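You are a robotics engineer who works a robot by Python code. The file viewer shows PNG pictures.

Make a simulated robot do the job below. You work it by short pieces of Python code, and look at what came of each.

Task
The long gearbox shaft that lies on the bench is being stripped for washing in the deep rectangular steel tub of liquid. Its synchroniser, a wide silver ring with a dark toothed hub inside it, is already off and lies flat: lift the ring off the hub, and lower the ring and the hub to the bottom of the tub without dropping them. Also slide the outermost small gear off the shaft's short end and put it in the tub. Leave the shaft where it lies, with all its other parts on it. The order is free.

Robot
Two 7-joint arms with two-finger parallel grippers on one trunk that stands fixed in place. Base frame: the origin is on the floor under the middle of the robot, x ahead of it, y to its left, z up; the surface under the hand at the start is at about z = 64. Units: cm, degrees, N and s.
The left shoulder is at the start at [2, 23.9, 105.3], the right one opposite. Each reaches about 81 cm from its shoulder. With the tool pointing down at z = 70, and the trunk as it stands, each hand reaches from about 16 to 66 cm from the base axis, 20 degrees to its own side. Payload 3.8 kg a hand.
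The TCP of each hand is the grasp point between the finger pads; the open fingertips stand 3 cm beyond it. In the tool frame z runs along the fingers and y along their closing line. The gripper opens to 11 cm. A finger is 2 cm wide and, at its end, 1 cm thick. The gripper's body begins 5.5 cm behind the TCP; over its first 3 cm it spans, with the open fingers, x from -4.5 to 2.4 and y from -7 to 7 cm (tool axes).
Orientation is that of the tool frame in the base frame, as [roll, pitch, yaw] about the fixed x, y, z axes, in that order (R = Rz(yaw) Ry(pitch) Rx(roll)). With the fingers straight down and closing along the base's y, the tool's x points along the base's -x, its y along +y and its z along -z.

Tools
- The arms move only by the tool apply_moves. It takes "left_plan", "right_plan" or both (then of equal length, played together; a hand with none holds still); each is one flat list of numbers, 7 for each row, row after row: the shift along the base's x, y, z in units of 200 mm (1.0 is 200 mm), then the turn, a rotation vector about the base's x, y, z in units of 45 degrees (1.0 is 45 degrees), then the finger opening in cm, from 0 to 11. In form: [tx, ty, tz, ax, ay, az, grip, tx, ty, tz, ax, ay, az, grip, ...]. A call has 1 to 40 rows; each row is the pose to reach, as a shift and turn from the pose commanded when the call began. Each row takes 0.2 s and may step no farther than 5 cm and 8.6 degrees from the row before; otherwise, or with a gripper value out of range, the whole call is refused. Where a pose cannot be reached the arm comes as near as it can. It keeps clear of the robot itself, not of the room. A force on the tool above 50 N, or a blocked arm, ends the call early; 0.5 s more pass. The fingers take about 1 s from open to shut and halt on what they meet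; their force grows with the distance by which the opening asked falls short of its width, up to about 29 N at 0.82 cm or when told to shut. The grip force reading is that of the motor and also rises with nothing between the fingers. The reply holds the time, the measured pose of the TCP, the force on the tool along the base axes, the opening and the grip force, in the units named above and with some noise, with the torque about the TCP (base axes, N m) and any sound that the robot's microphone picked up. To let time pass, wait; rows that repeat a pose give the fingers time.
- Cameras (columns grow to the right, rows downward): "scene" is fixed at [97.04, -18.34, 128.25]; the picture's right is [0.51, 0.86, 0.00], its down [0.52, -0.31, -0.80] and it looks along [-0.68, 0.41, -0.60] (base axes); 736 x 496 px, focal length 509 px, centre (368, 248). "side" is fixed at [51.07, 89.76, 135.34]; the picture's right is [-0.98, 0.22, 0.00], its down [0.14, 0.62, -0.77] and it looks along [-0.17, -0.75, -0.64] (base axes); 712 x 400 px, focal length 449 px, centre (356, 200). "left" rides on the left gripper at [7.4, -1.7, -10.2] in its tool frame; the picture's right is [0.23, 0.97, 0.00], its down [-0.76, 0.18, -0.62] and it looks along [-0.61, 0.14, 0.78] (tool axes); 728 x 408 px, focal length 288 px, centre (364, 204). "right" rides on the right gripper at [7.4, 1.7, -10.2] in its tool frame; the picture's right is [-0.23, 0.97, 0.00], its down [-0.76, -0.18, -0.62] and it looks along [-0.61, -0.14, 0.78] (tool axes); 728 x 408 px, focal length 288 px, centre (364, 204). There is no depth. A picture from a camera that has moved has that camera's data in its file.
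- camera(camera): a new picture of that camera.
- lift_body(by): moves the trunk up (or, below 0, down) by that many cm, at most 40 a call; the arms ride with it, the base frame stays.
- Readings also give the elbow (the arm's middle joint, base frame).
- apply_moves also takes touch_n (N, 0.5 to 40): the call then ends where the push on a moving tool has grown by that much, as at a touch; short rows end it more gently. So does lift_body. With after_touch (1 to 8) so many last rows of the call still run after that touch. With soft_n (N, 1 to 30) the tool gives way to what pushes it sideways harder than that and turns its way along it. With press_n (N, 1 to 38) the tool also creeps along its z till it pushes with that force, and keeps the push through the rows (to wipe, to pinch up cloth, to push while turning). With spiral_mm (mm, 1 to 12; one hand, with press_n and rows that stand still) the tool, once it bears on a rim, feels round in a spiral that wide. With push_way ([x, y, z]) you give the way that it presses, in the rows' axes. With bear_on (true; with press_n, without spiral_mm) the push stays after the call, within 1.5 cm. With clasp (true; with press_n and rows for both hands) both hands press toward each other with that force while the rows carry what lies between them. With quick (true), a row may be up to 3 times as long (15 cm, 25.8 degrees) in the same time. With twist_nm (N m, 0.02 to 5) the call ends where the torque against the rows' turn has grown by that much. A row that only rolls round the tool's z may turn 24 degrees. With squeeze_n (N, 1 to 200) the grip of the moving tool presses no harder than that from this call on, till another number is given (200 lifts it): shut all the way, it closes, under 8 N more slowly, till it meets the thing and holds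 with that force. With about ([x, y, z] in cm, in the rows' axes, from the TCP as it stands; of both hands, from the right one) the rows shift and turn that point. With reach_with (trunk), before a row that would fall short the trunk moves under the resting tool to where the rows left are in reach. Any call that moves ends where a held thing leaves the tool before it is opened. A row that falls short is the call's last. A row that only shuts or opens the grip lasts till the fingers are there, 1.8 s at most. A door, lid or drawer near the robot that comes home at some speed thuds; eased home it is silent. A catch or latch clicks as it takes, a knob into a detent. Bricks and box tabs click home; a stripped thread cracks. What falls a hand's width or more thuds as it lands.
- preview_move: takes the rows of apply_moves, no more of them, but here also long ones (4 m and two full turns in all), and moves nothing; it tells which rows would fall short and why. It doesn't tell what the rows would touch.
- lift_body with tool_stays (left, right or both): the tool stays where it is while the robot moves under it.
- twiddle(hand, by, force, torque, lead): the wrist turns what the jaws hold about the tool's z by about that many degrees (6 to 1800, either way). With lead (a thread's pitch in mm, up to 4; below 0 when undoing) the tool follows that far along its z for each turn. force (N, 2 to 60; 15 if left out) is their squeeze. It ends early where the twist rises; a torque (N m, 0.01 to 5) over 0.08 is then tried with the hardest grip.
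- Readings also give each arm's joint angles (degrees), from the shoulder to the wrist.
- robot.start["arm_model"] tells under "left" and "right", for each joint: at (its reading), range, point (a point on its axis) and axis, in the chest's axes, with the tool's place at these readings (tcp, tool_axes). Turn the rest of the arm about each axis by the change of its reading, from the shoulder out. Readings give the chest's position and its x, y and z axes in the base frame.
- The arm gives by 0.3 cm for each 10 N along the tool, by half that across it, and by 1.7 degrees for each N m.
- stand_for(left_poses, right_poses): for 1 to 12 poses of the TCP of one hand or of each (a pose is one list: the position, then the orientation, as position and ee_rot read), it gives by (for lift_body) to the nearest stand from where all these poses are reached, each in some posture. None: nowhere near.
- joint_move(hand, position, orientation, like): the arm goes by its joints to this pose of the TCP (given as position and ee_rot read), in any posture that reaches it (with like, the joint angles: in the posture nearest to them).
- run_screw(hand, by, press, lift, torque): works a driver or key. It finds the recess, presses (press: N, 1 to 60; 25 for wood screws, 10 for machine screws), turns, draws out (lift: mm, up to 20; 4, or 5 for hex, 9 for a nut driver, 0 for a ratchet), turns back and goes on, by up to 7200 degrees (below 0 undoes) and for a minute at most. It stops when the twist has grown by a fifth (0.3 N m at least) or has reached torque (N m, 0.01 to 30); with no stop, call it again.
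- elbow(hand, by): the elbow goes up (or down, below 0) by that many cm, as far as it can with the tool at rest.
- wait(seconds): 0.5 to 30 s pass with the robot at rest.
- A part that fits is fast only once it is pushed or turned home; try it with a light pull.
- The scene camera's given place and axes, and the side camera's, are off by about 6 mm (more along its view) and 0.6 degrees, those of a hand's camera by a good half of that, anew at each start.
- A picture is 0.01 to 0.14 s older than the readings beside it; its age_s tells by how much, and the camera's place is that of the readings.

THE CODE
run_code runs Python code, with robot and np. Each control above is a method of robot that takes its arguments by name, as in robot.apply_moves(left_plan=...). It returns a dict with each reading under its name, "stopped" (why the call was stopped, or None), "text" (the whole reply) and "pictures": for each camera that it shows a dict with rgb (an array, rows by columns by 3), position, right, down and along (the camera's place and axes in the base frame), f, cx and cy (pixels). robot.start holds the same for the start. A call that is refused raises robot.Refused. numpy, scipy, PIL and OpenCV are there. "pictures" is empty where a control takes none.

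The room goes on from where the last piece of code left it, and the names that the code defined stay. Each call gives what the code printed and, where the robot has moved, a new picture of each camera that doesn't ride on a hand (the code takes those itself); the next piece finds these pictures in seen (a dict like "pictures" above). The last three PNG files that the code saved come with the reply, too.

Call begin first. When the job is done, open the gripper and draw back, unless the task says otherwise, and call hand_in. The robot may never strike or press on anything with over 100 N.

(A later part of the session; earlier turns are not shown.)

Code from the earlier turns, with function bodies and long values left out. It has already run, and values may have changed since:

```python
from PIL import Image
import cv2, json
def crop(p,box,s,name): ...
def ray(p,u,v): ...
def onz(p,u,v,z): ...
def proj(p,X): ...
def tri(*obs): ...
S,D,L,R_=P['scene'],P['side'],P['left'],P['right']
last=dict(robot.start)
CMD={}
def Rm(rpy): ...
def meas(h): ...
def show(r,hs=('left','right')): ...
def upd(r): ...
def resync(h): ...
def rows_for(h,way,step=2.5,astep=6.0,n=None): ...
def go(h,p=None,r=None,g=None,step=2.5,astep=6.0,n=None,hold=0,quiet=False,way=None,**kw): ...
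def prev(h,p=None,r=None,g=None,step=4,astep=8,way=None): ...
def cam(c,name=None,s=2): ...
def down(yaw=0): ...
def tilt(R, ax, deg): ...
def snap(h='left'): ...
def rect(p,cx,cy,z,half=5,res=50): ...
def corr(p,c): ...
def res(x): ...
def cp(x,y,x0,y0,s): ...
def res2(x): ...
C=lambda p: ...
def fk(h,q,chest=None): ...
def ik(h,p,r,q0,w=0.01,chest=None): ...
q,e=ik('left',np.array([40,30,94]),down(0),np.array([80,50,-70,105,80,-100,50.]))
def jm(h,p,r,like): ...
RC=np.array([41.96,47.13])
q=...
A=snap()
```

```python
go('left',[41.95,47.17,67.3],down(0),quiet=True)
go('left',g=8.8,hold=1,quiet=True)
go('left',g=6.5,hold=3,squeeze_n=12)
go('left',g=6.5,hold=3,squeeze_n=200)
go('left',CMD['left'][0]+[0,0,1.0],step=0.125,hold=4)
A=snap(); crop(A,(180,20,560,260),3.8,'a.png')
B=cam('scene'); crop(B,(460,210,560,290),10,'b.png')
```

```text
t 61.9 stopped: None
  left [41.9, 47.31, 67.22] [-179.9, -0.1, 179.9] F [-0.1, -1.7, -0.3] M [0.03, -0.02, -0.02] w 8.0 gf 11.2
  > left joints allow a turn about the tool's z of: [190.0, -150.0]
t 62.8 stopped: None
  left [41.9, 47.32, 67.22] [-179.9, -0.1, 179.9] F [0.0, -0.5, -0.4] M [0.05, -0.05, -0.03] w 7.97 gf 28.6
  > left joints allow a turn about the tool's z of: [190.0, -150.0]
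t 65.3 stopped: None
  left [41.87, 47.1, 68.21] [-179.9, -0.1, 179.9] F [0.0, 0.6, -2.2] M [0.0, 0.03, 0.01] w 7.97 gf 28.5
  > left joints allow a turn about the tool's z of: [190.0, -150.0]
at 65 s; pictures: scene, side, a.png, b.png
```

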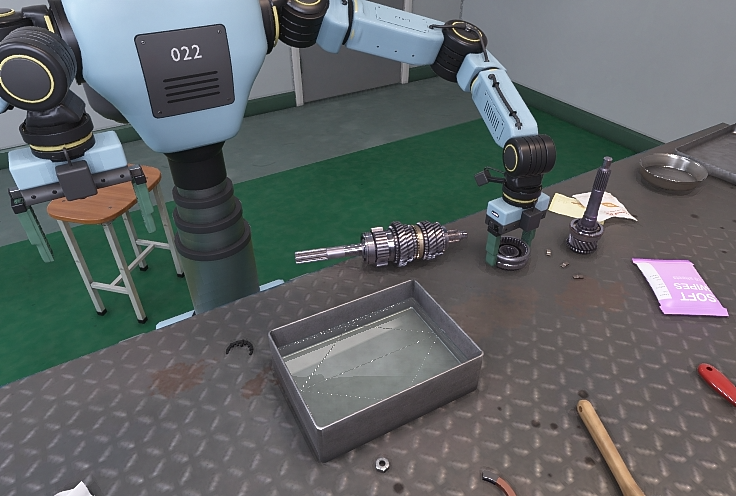

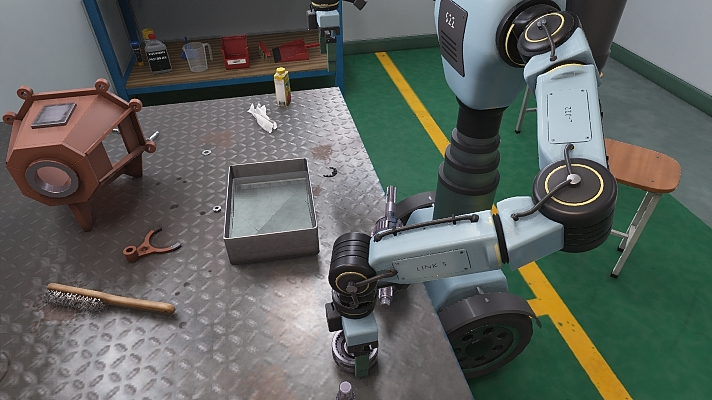

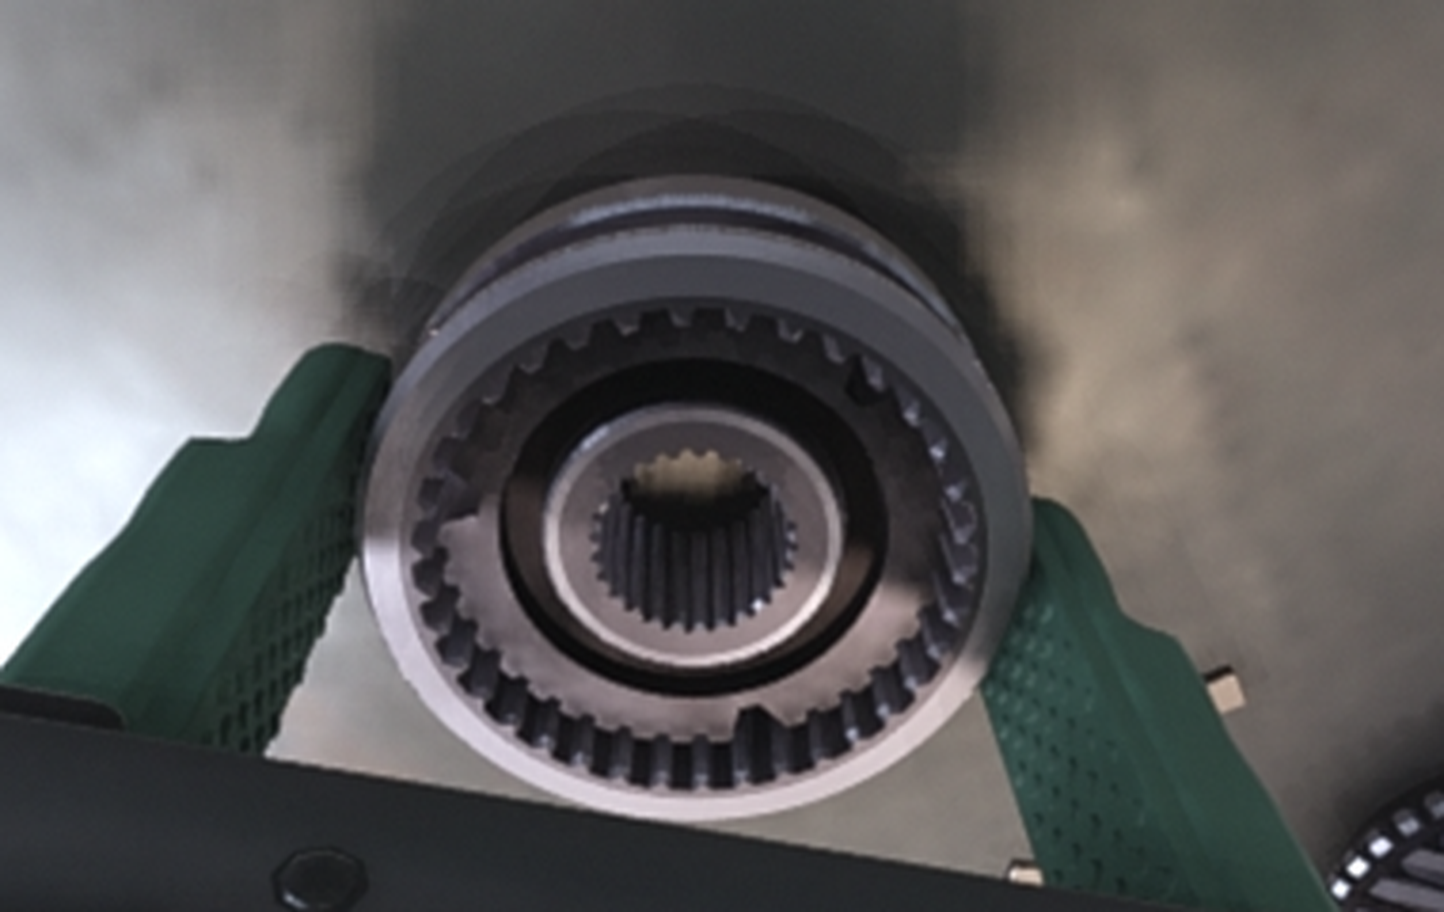

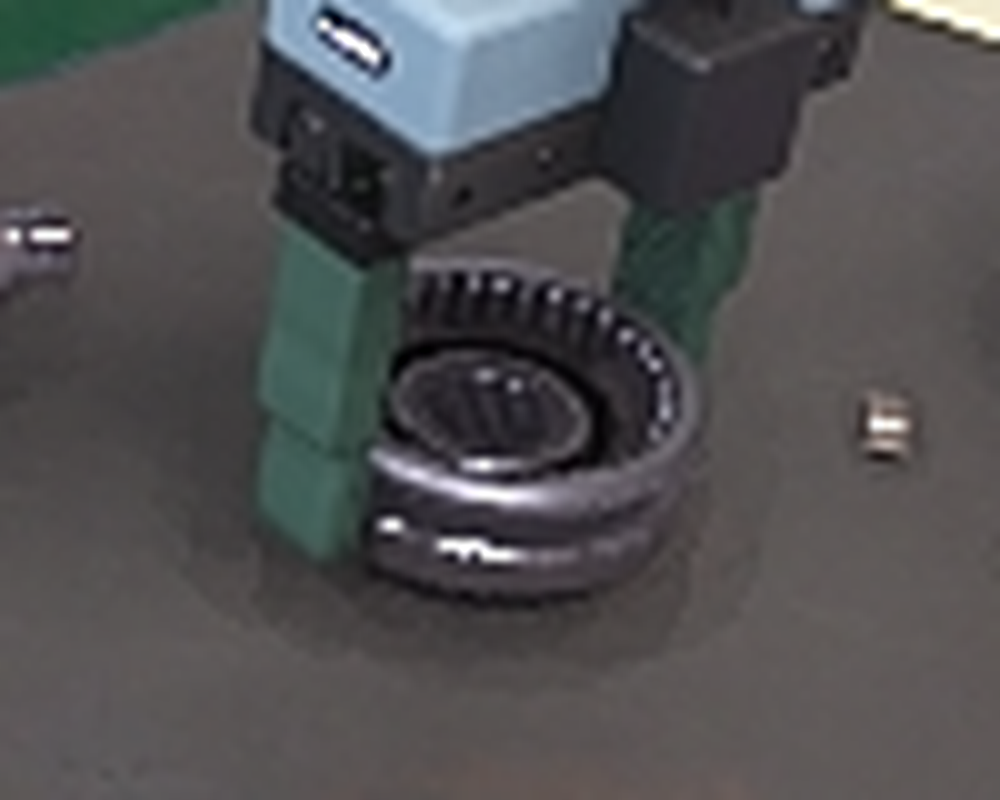

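```python
go('left',CMD['left'][0]+[0,0,2.2],step=0.15,hold=3)
go('left',CMD['left'][0]+[0,0,3],step=0.5,hold=3)
A=snap(); crop(A,(180,20,560,260),3.8,'a.png')
B=cam('scene'); crop(B,(460,200,560,280),10,'b.png')
```

```text
t 69.0 stopped: None
  left [41.83, 47.31, 70.52] [-179.9, -0.1, 179.9] F [1.0, -0.2, -3.2] M [0.01, 0.0, -0.02] w 7.97 gf 28.9
  > left joints allow a turn about the tool's z of: [190.0, -150.0]
t 70.9 stopped: None
  left [41.82, 47.29, 73.48] [-179.9, -0.1, 179.9] F [0.1, 0.5, -3.1] M [-0.02, 0.0, -0.01] w 7.97 gf 28.7
  > left joints allow a turn about the tool's z of: [190.0, -150.0]
at 71 s; pictures: scene, side, a.png, b.png
```

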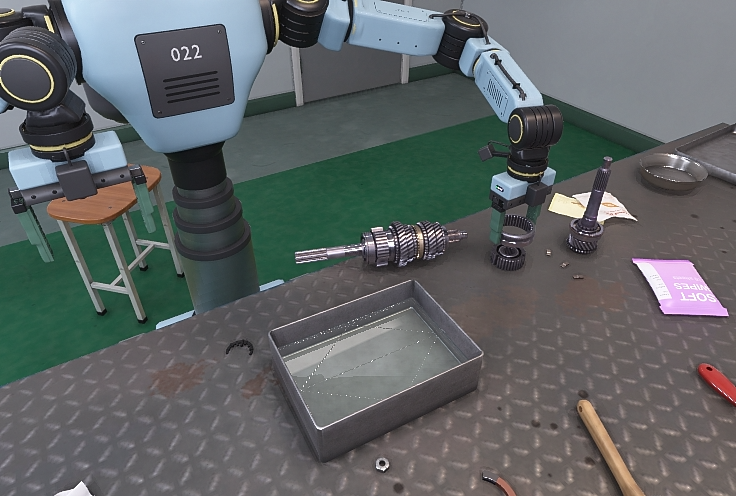

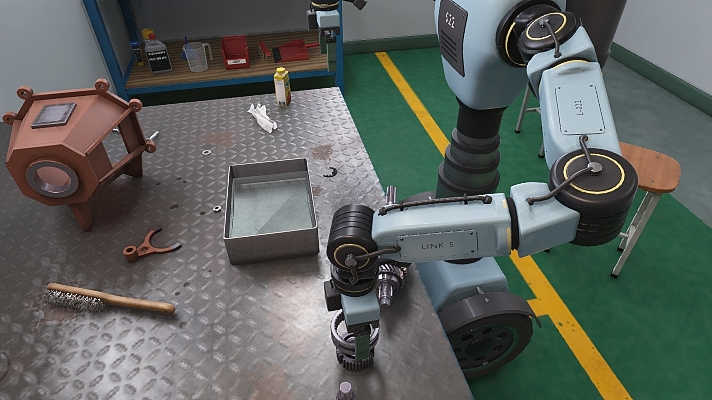

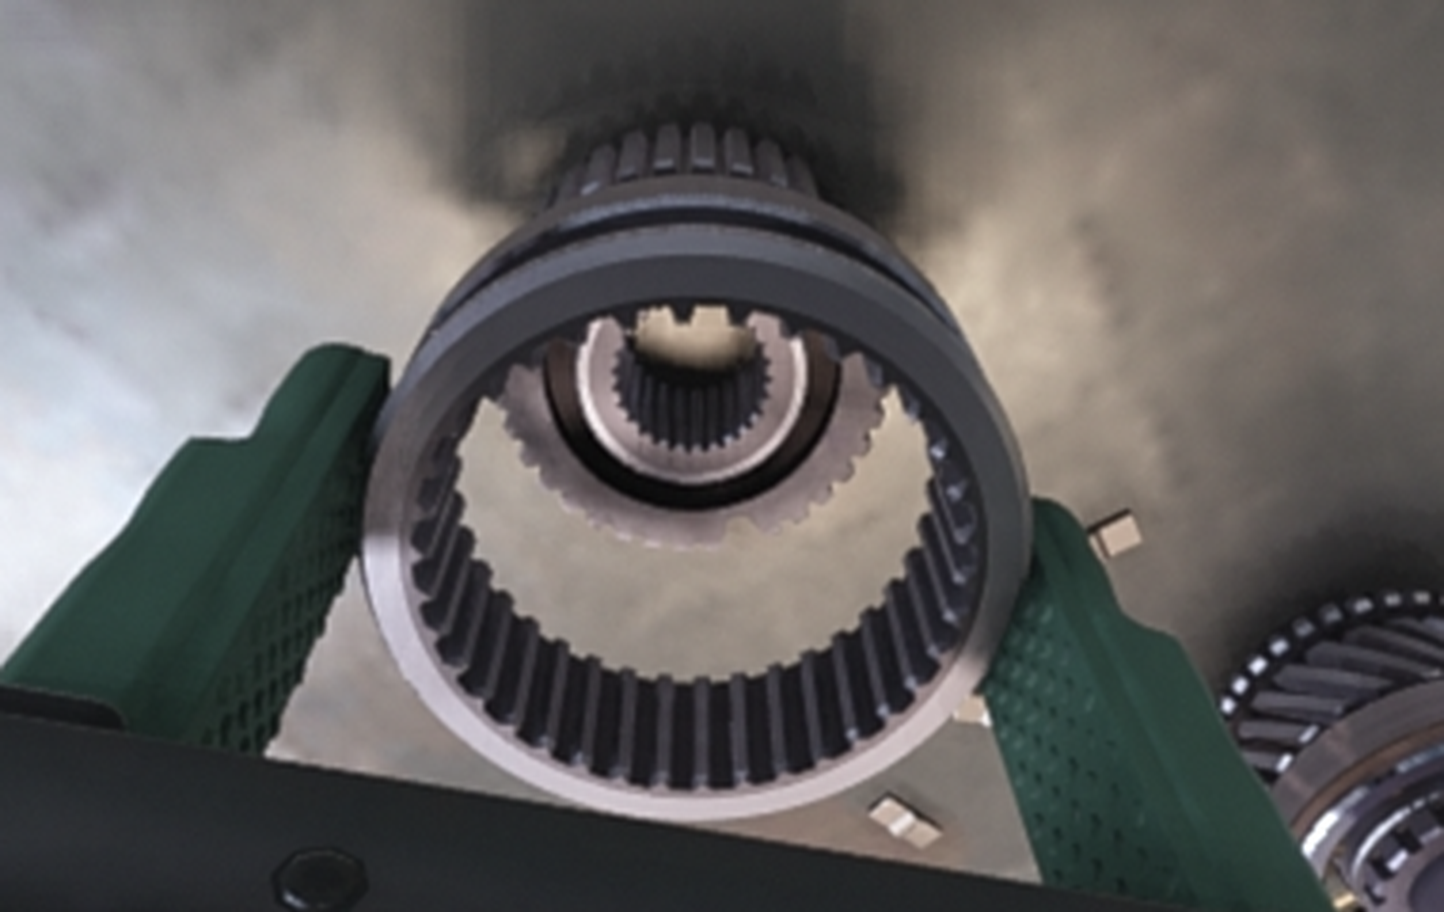

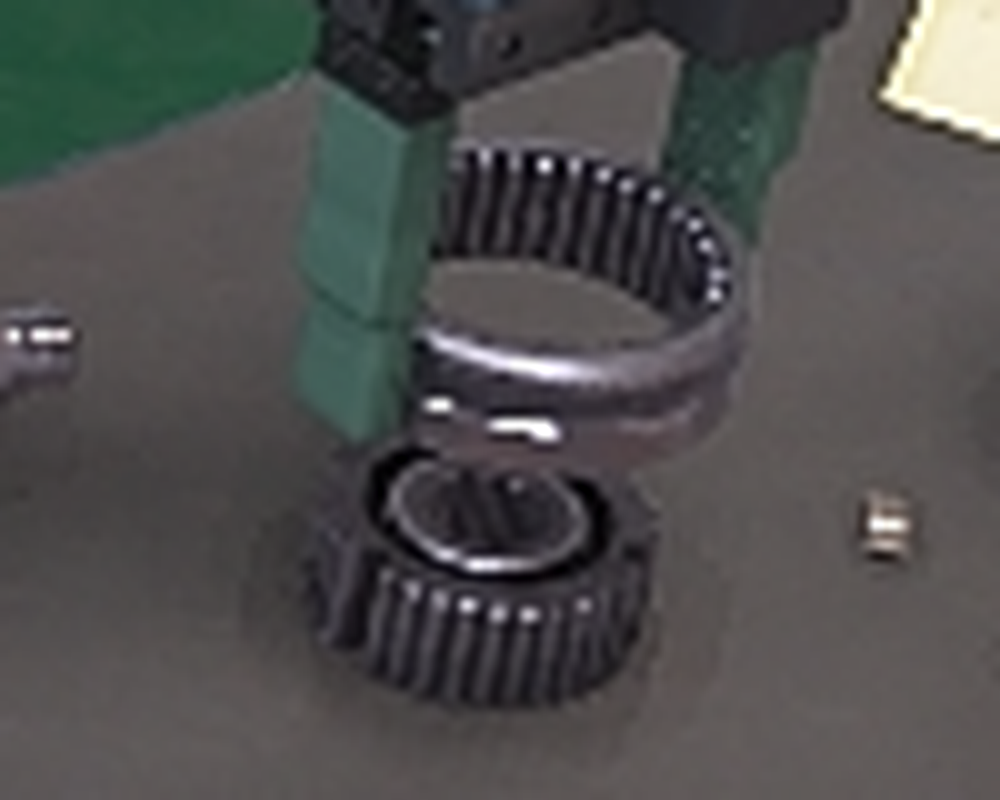

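```python
go('left',[*RC,80],step=1.5,quiet=True)
go('left',[49.8,13.8,80],step=1.6,quiet=True)
go('left',[49.8,13.8,76],step=1,hold=3)
A=snap(); crop(A,(0,0,728,408),2,'a.png')
```

```text
t 78.6 stopped: None
  left [49.66, 13.79, 76.0] [-179.9, -0.1, 179.9] F [0.3, -0.7, -3.0] M [0.03, 0.0, 0.03] w 7.97 gf 28.4
  > left joints allow a turn about the tool's z of: [230.0, -130.0]
at 79 s; pictures: scene, side, a.png
```

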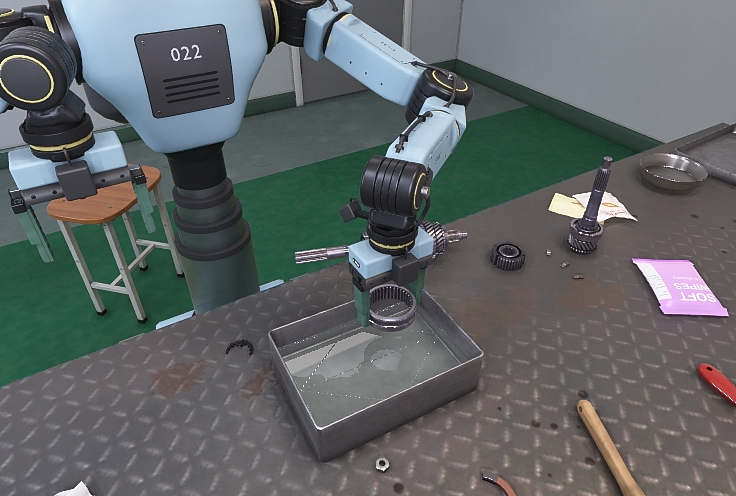

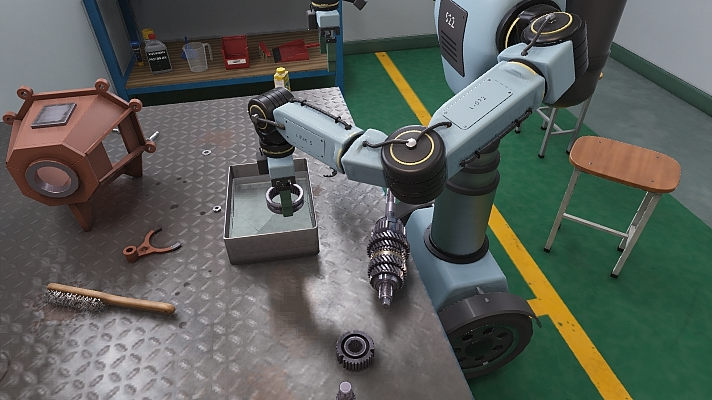

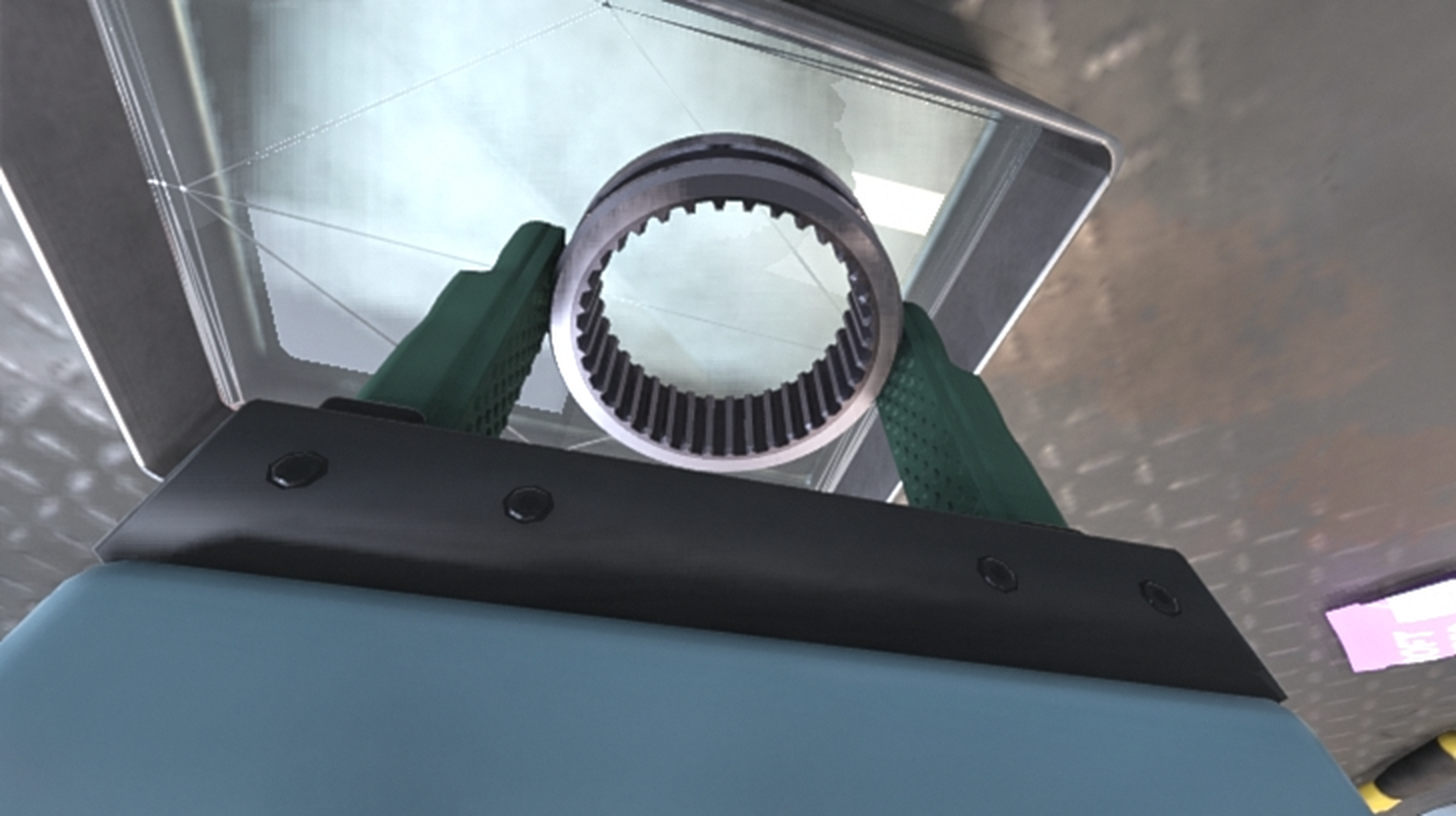

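```python
for uv in[(1118,148),(690,0),(1000,340),(0,180),(145,470)]: print(onz(C(A),*cp(*uv,0,0,2),71.5))
r=go('left',[49.8,13.8,68.6],step=0.5,touch_n=4)
if not r['stopped']:
    r=go('left',[49.8,13.8,66.9],step=0.08,touch_n=3.5)
show(upd(robot.wait(seconds=0.8)),('left',))
A=snap(); crop(A,(0,0,728,408),2,'a.png')
```

```text
[44.58 22.42 71.5 ]
[43.97 12.04 71.5 ]
[50.03 22.38 71.5 ]
[51.24 -3.87 71.5 ]
[61.59 -4.4  71.5 ]
t 82.0 stopped: None
  left [49.67, 13.86, 68.61] [-179.9, -0.2, 179.8] F [0.1, 0.8, -1.8] M [0.0, 0.01, -0.02] w 7.97 gf 28.6
  > left joints allow a turn about the tool's z of: [220.0, -170.0]
  (resync)
t 85.8 stopped: stopped in row 16 (left hand): the force on the tool changed by as much as was asked; the commanded pose now lies on the row's line, as far along as the tool got
  left [49.71, 13.95, 67.62] [-179.9, -0.2, 179.9] F [-1.3, 0.2, -2.1] M [0.0, -0.01, 0.02] w 7.97 gf 28.8
  > left joints allow a turn about the tool's z of: [220.0, -170.0]
  > stopped in row 16 (left hand): the force on the tool changed by as much as was asked; the commanded pose now lies on the row's line, as far along as the tool got
t 86.6 stopped: None
  left [49.71, 13.94, 67.64] [-179.9, -0.1, 179.9] F [-0.4, -0.5, -1.7] M [-0.02, 0.0, -0.01] w 7.97 gf 28.3
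at 87 s; pictures: scene, side, a.png
```

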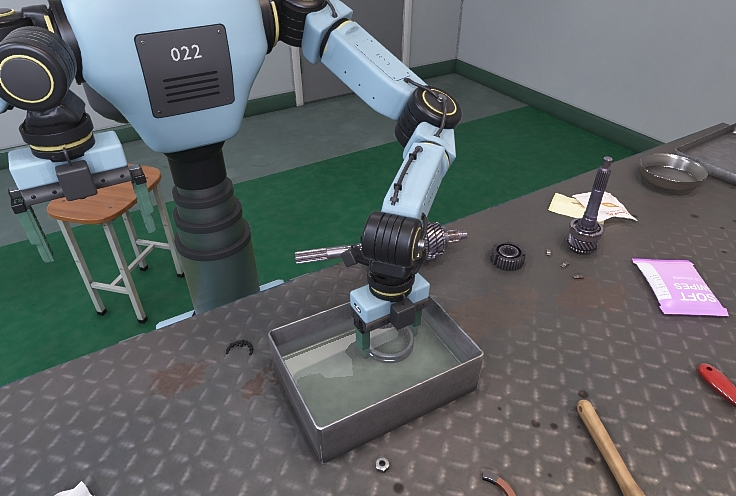

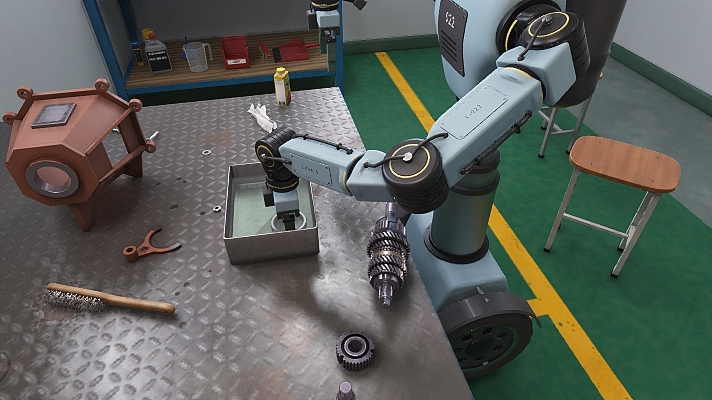

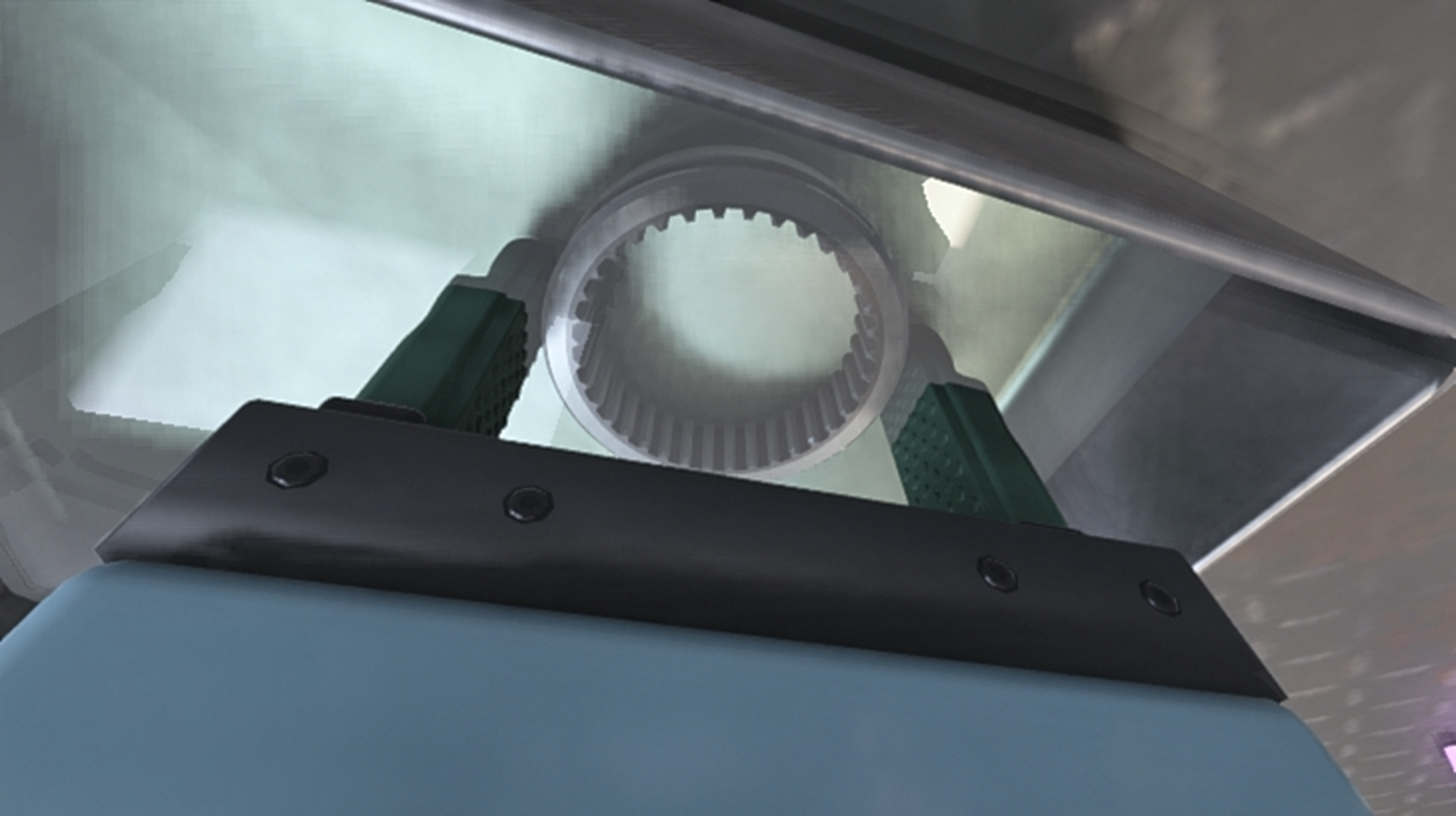

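```python
go('left',CMD['left'][0]+[0,0,-0.1],n=2,hold=4)
if last['left_ft_force'][2]<-0.8: go('left',CMD['left'][0]+[0,0,-0.08],n=2,hold=4)
```

```text
t 87.8 stopped: None
  left [49.72, 13.93, 67.61] [-179.9, -0.1, 179.9] F [0.5, 0.3, -1.0] M [0.01, 0.05, -0.01] w 7.97 gf 28.1
  > left joints allow a turn about the tool's z of: [220.0, -170.0]
t 89.1 stopped: None
  left [49.71, 13.92, 67.61] [-179.9, -0.1, 179.9] F [-1.0, 1.4, 3.9] M [-0.06, 0.08, -0.02] w 7.97 gf 28.5
  > left joints allow a turn about the tool's z of: [220.0, -170.0]
at 89 s; pictures: scene, side
```

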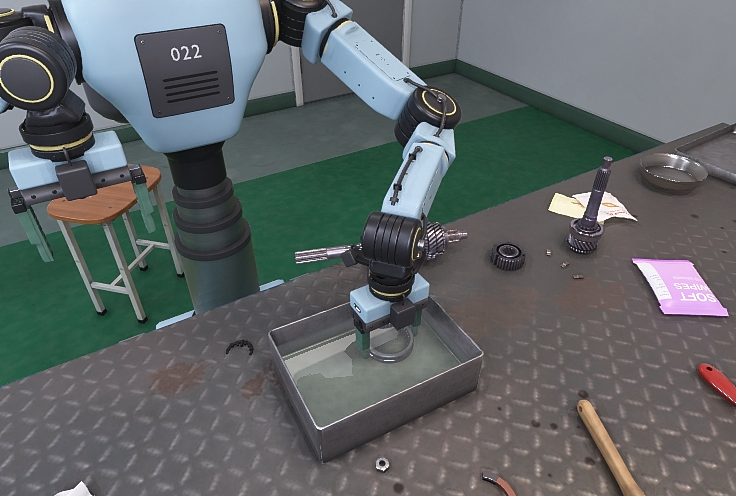

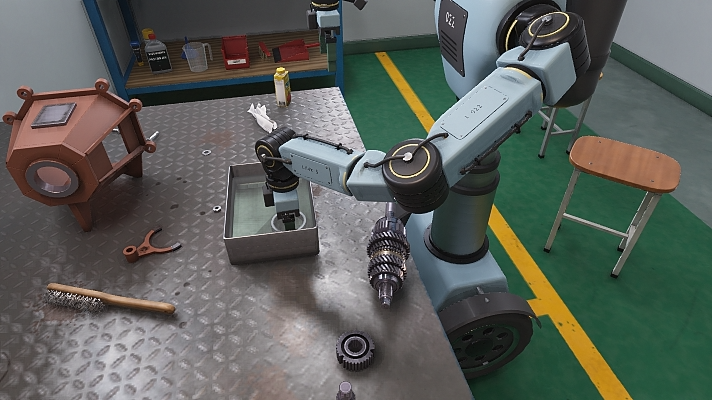

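```python
go('left',g=9.2,hold=2)
go('left',CMD['left'][0]+[0,0,9],step=0.7,quiet=True)
upd(robot.wait(seconds=3))
A=snap(); crop(A,(0,0,728,408),2,'b.png')
go('left',[49.8,13.8,80],quiet=True)
go('left',[*RC,80],down(30),step=2,quiet=True)
go('left',[41.9,47.2,71],down(30),g=9,hold=3)
A=snap(); crop(A,(180,20,560,260),3.8,'a.png')
im=rect(C(A),41.9,47.2,66.33,5,70);cv2.line(im,(350,0),(350,700),(255,0,0),1);cv2.line(im,(0,350),(700,350),(255,0,0),1);cv2.circle(im,(350,350),int(3.3*70),(255,255,0),1);Image.fromarray(im).save('c.png')
```

```text
t 90.5 stopped: None
  left [49.7, 13.94, 67.62] [-179.9, -0.2, 179.9] F [-0.9, -0.3, -0.3] M [-0.01, -0.03, 0.01] w 9.18 gf 0.1
  > left joints allow a turn about the tool's z of: [220.0, -170.0]
t 102.7 stopped: None
  left [41.94, 47.06, 70.92] [-180.0, 0.3, -149.7] F [-0.8, -0.8, -0.9] M [-0.05, 0.0, 0.01] w 8.97 gf 0.1
  > left joints allow a turn about the tool's z of: [220.0, -120.0]
at 103 s; pictures: scene, side, b.png, a.png, c.png
```

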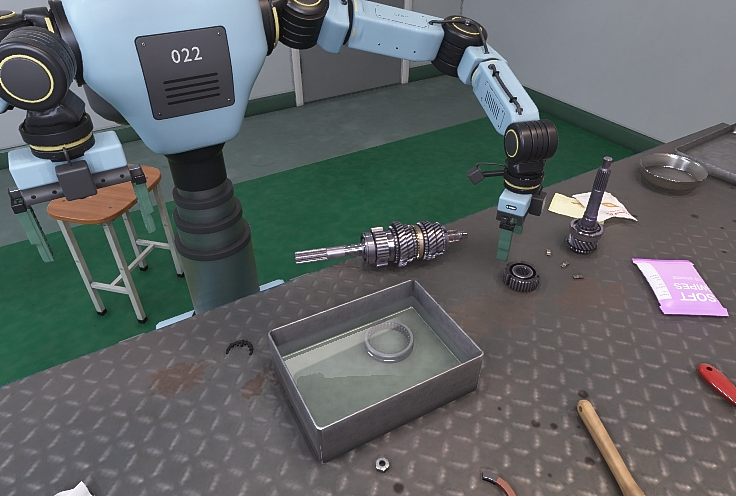

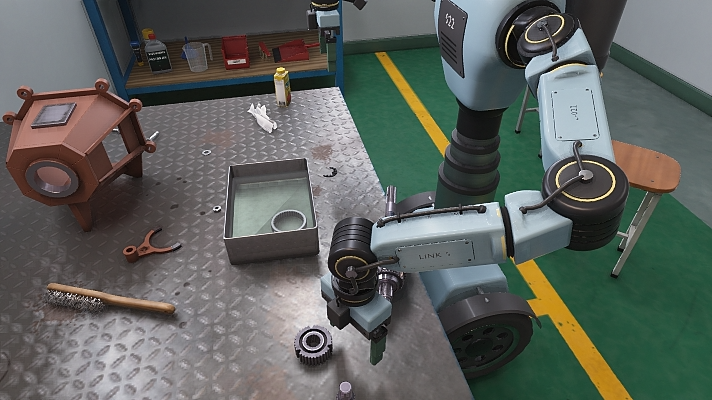

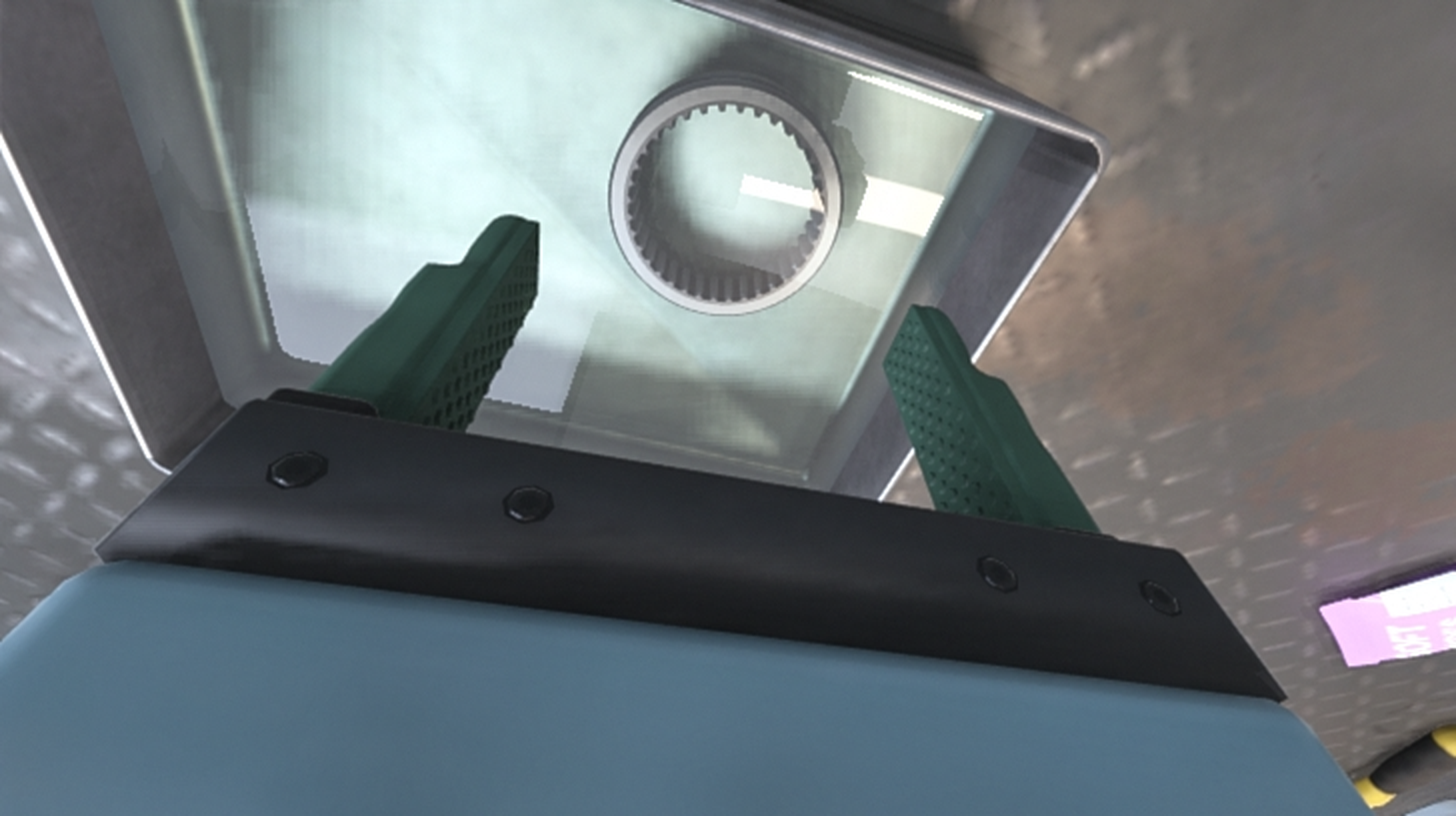

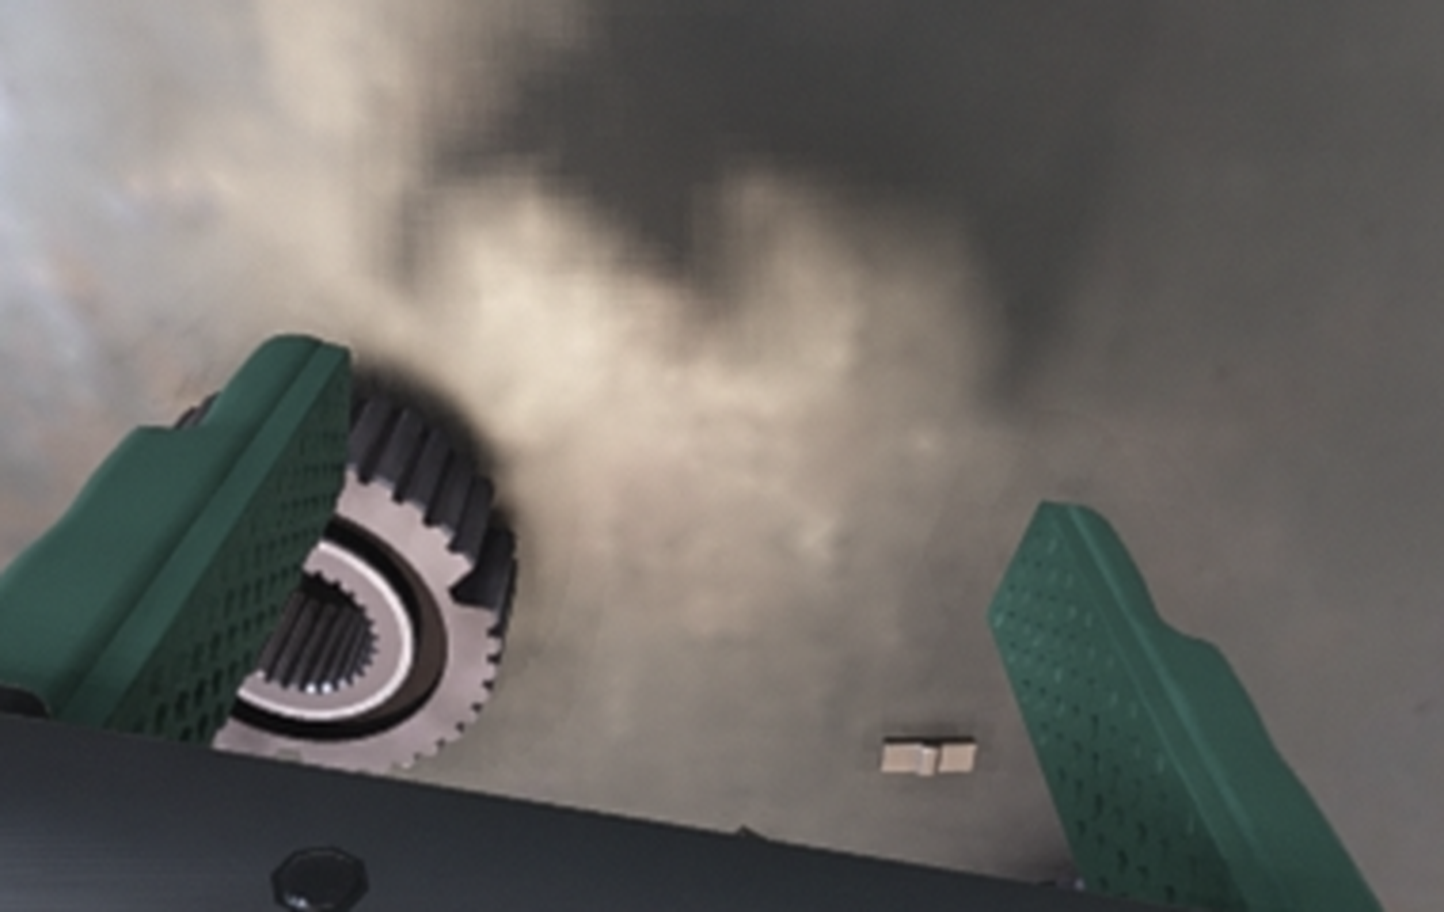

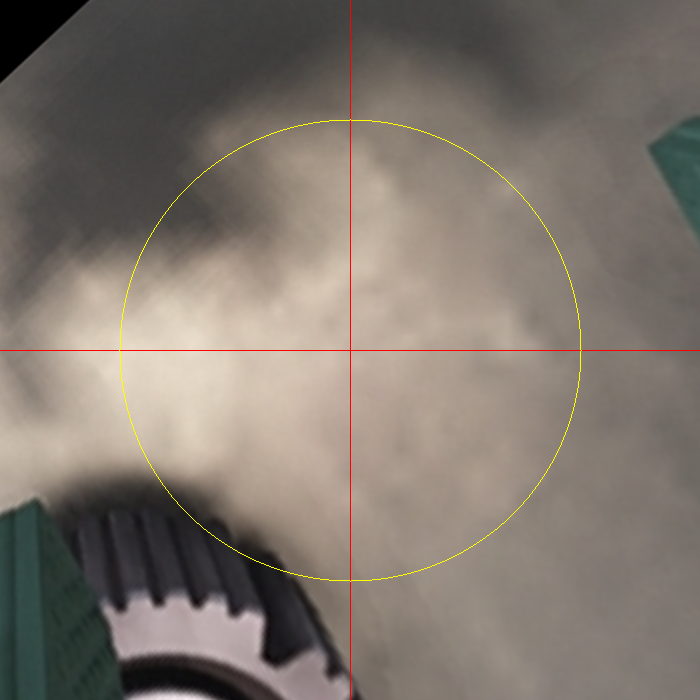

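```python
s1=cam('scene')
go('left',[42,47,77],down(30),quiet=True)
go('left',[48.5,44.5,77],down(0),hold=3)
A=snap()
upd(robot.wait(seconds=2))
A2=snap(); crop(A2,(0,0,728,408),2,'a.png')
s2=cam('scene')
def rectshow(p,x,y,z,rad,name,half=5,res=70):
    im=rect(p,x,y,z,half,res);c=int(half*res)
    cv2.line(im,(c,0),(c,2*c),(255,0,0),1);cv2.line(im,(0,c),(2*c,c),(255,0,0),1);cv2.circle(im,(c,c),int(rad*res),(255,255,0),1)
    if name: Image.fromarray(im).save(name)
    return im
Image.fromarray(np.hstack([rectshow(C(A),48.8,44.5,66.33,3.3,None),rectshow(C(A2),48.8,44.5,66.33,3.3,None)])).save('c.png')
Image.fromarray(np.vstack([np.array(crop(S,(280,200,630,310),4,'t.png')),np.array(crop(s2,(280,200,630,310),4,'t.png'))])).save('b.png')
import os; os.remove('t.png')
```

```text
t 105.5 stopped: None
  left [48.5, 44.53, 77.09] [179.8, 0.3, -179.8] F [0.8, -0.3, -0.2] M [-0.03, 0.02, 0.03] w 8.97 gf 0.1
  > left joints allow a turn about the tool's z of: [190.0, -150.0]
at 108 s; pictures: scene, side, a.png, c.png, b.png
```

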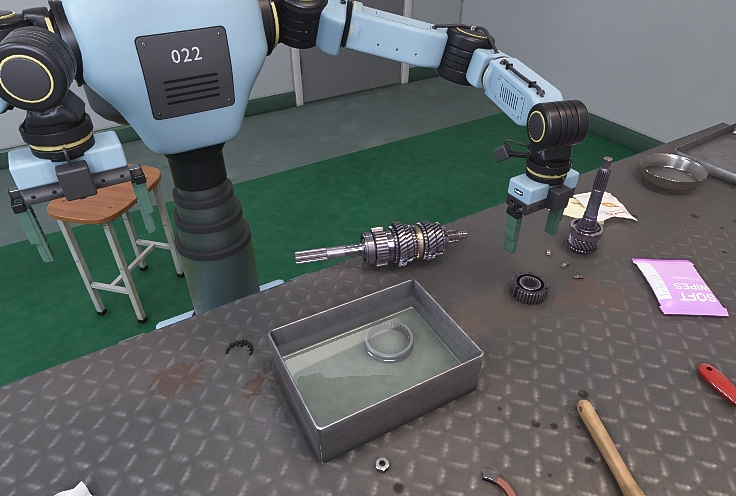

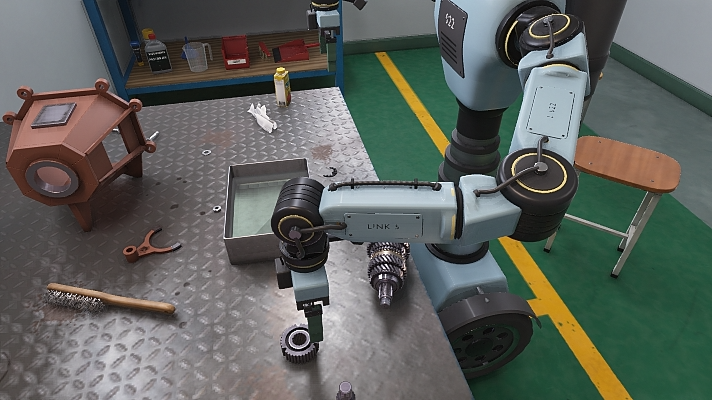

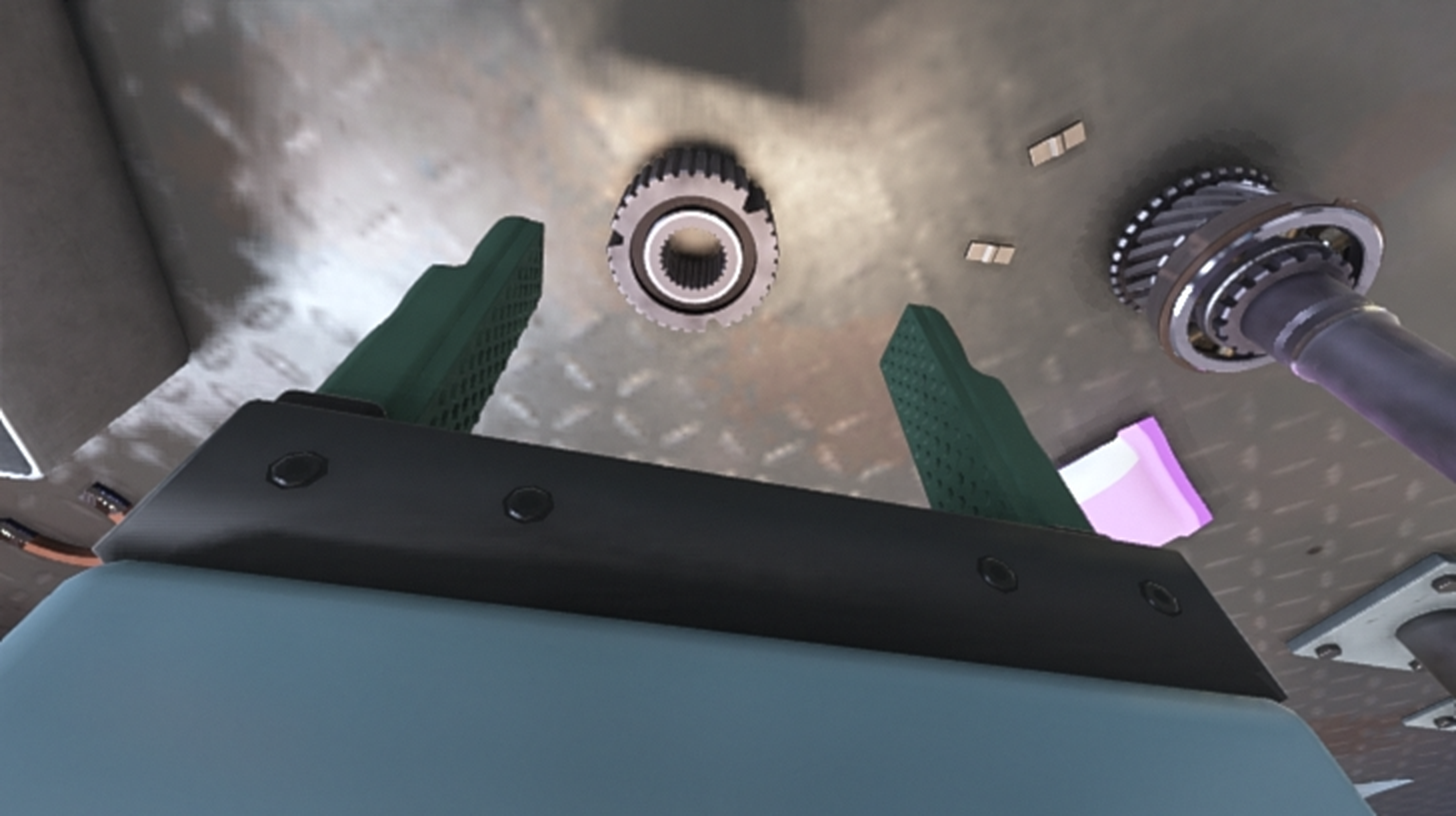

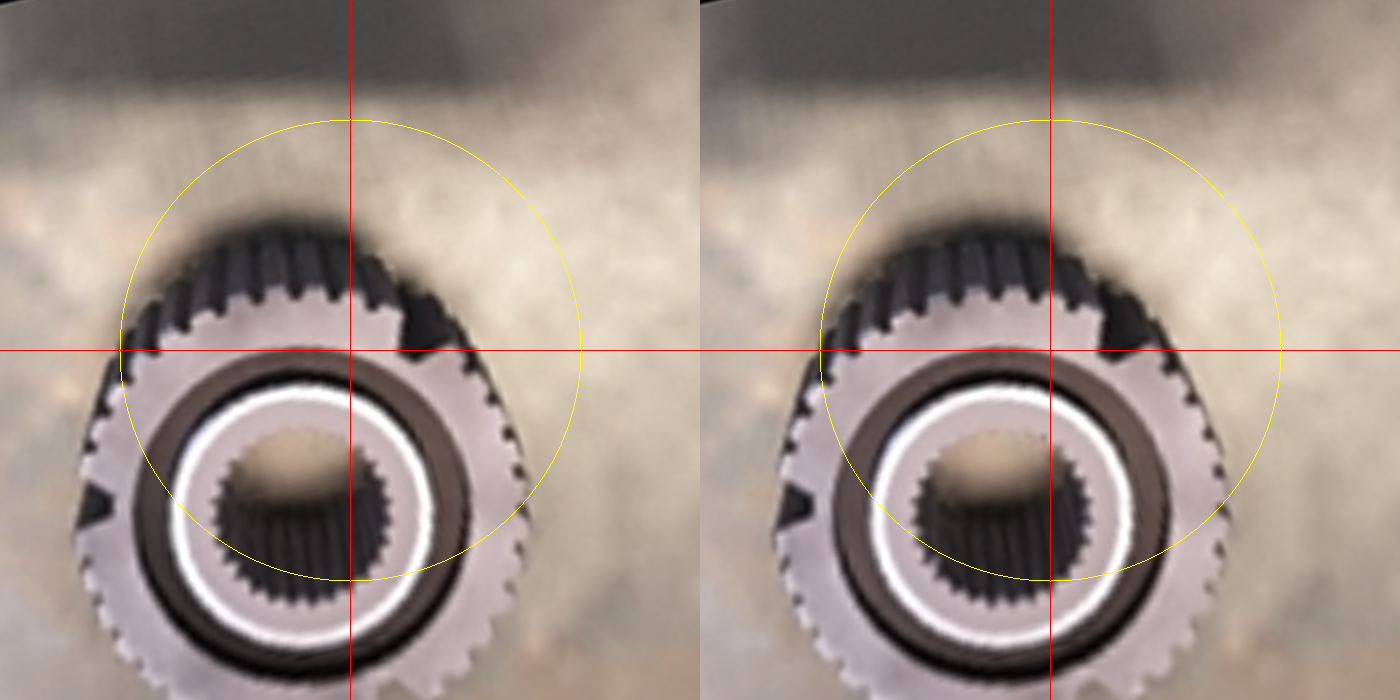

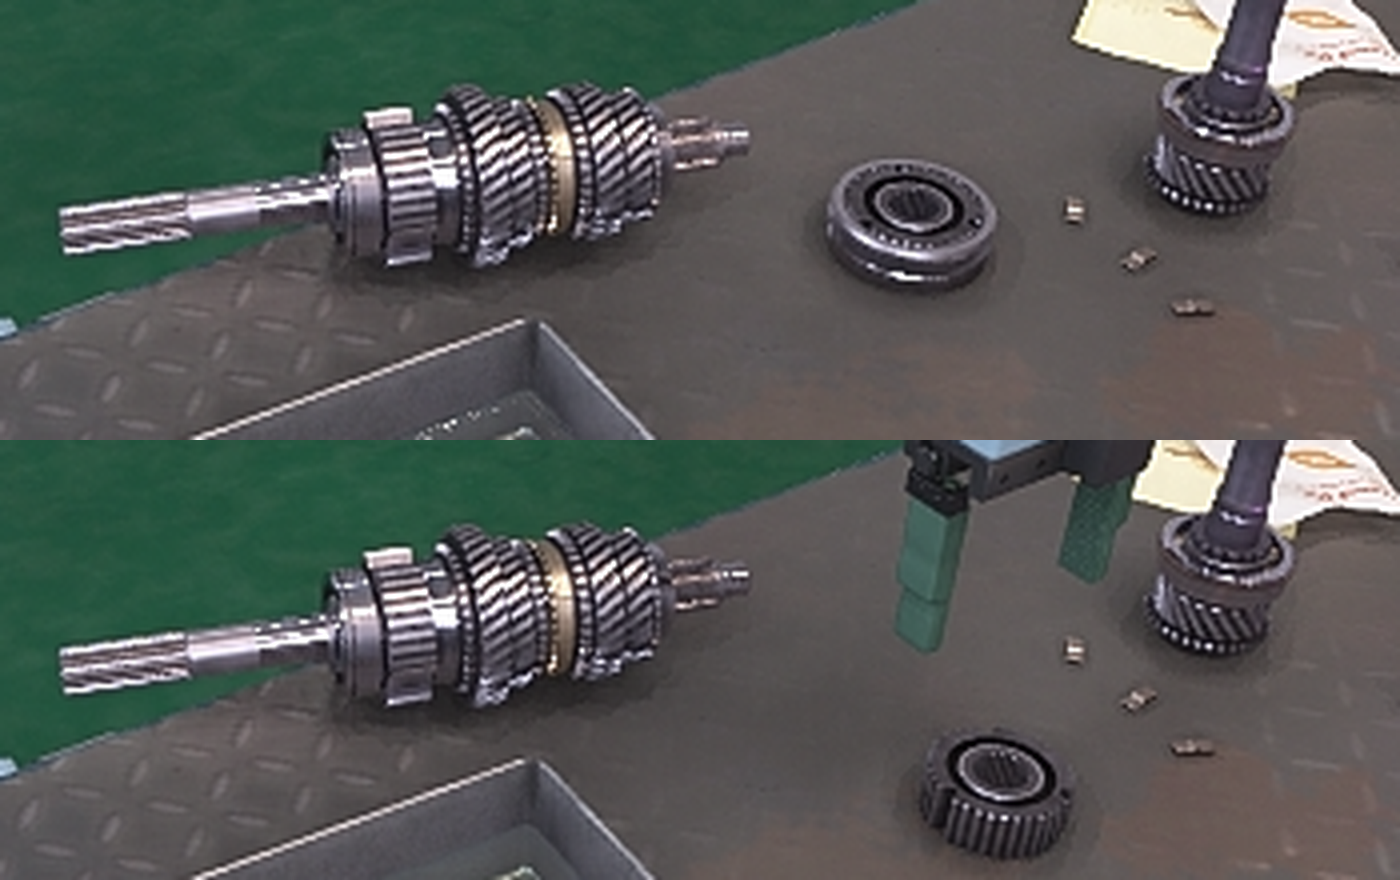

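```python
HC=np.array([51.12,43.82])
go('left',[*HC,75],down(30),quiet=True)
go('left',[*HC,71],down(30),g=9,hold=3)
A=snap(); rectshow(C(A),*HC,66.33,3.25,'c.png')
```

```text
t 110.0 stopped: None
  left [51.11, 43.65, 70.97] [179.7, 0.2, -149.8] F [0.2, 0.9, 0.0] M [-0.07, -0.01, 0.0] w 8.97 gf 0.0
  > left joints allow a turn about the tool's z of: [210.0, -130.0]
at 110 s; pictures: scene, side, c.png
```

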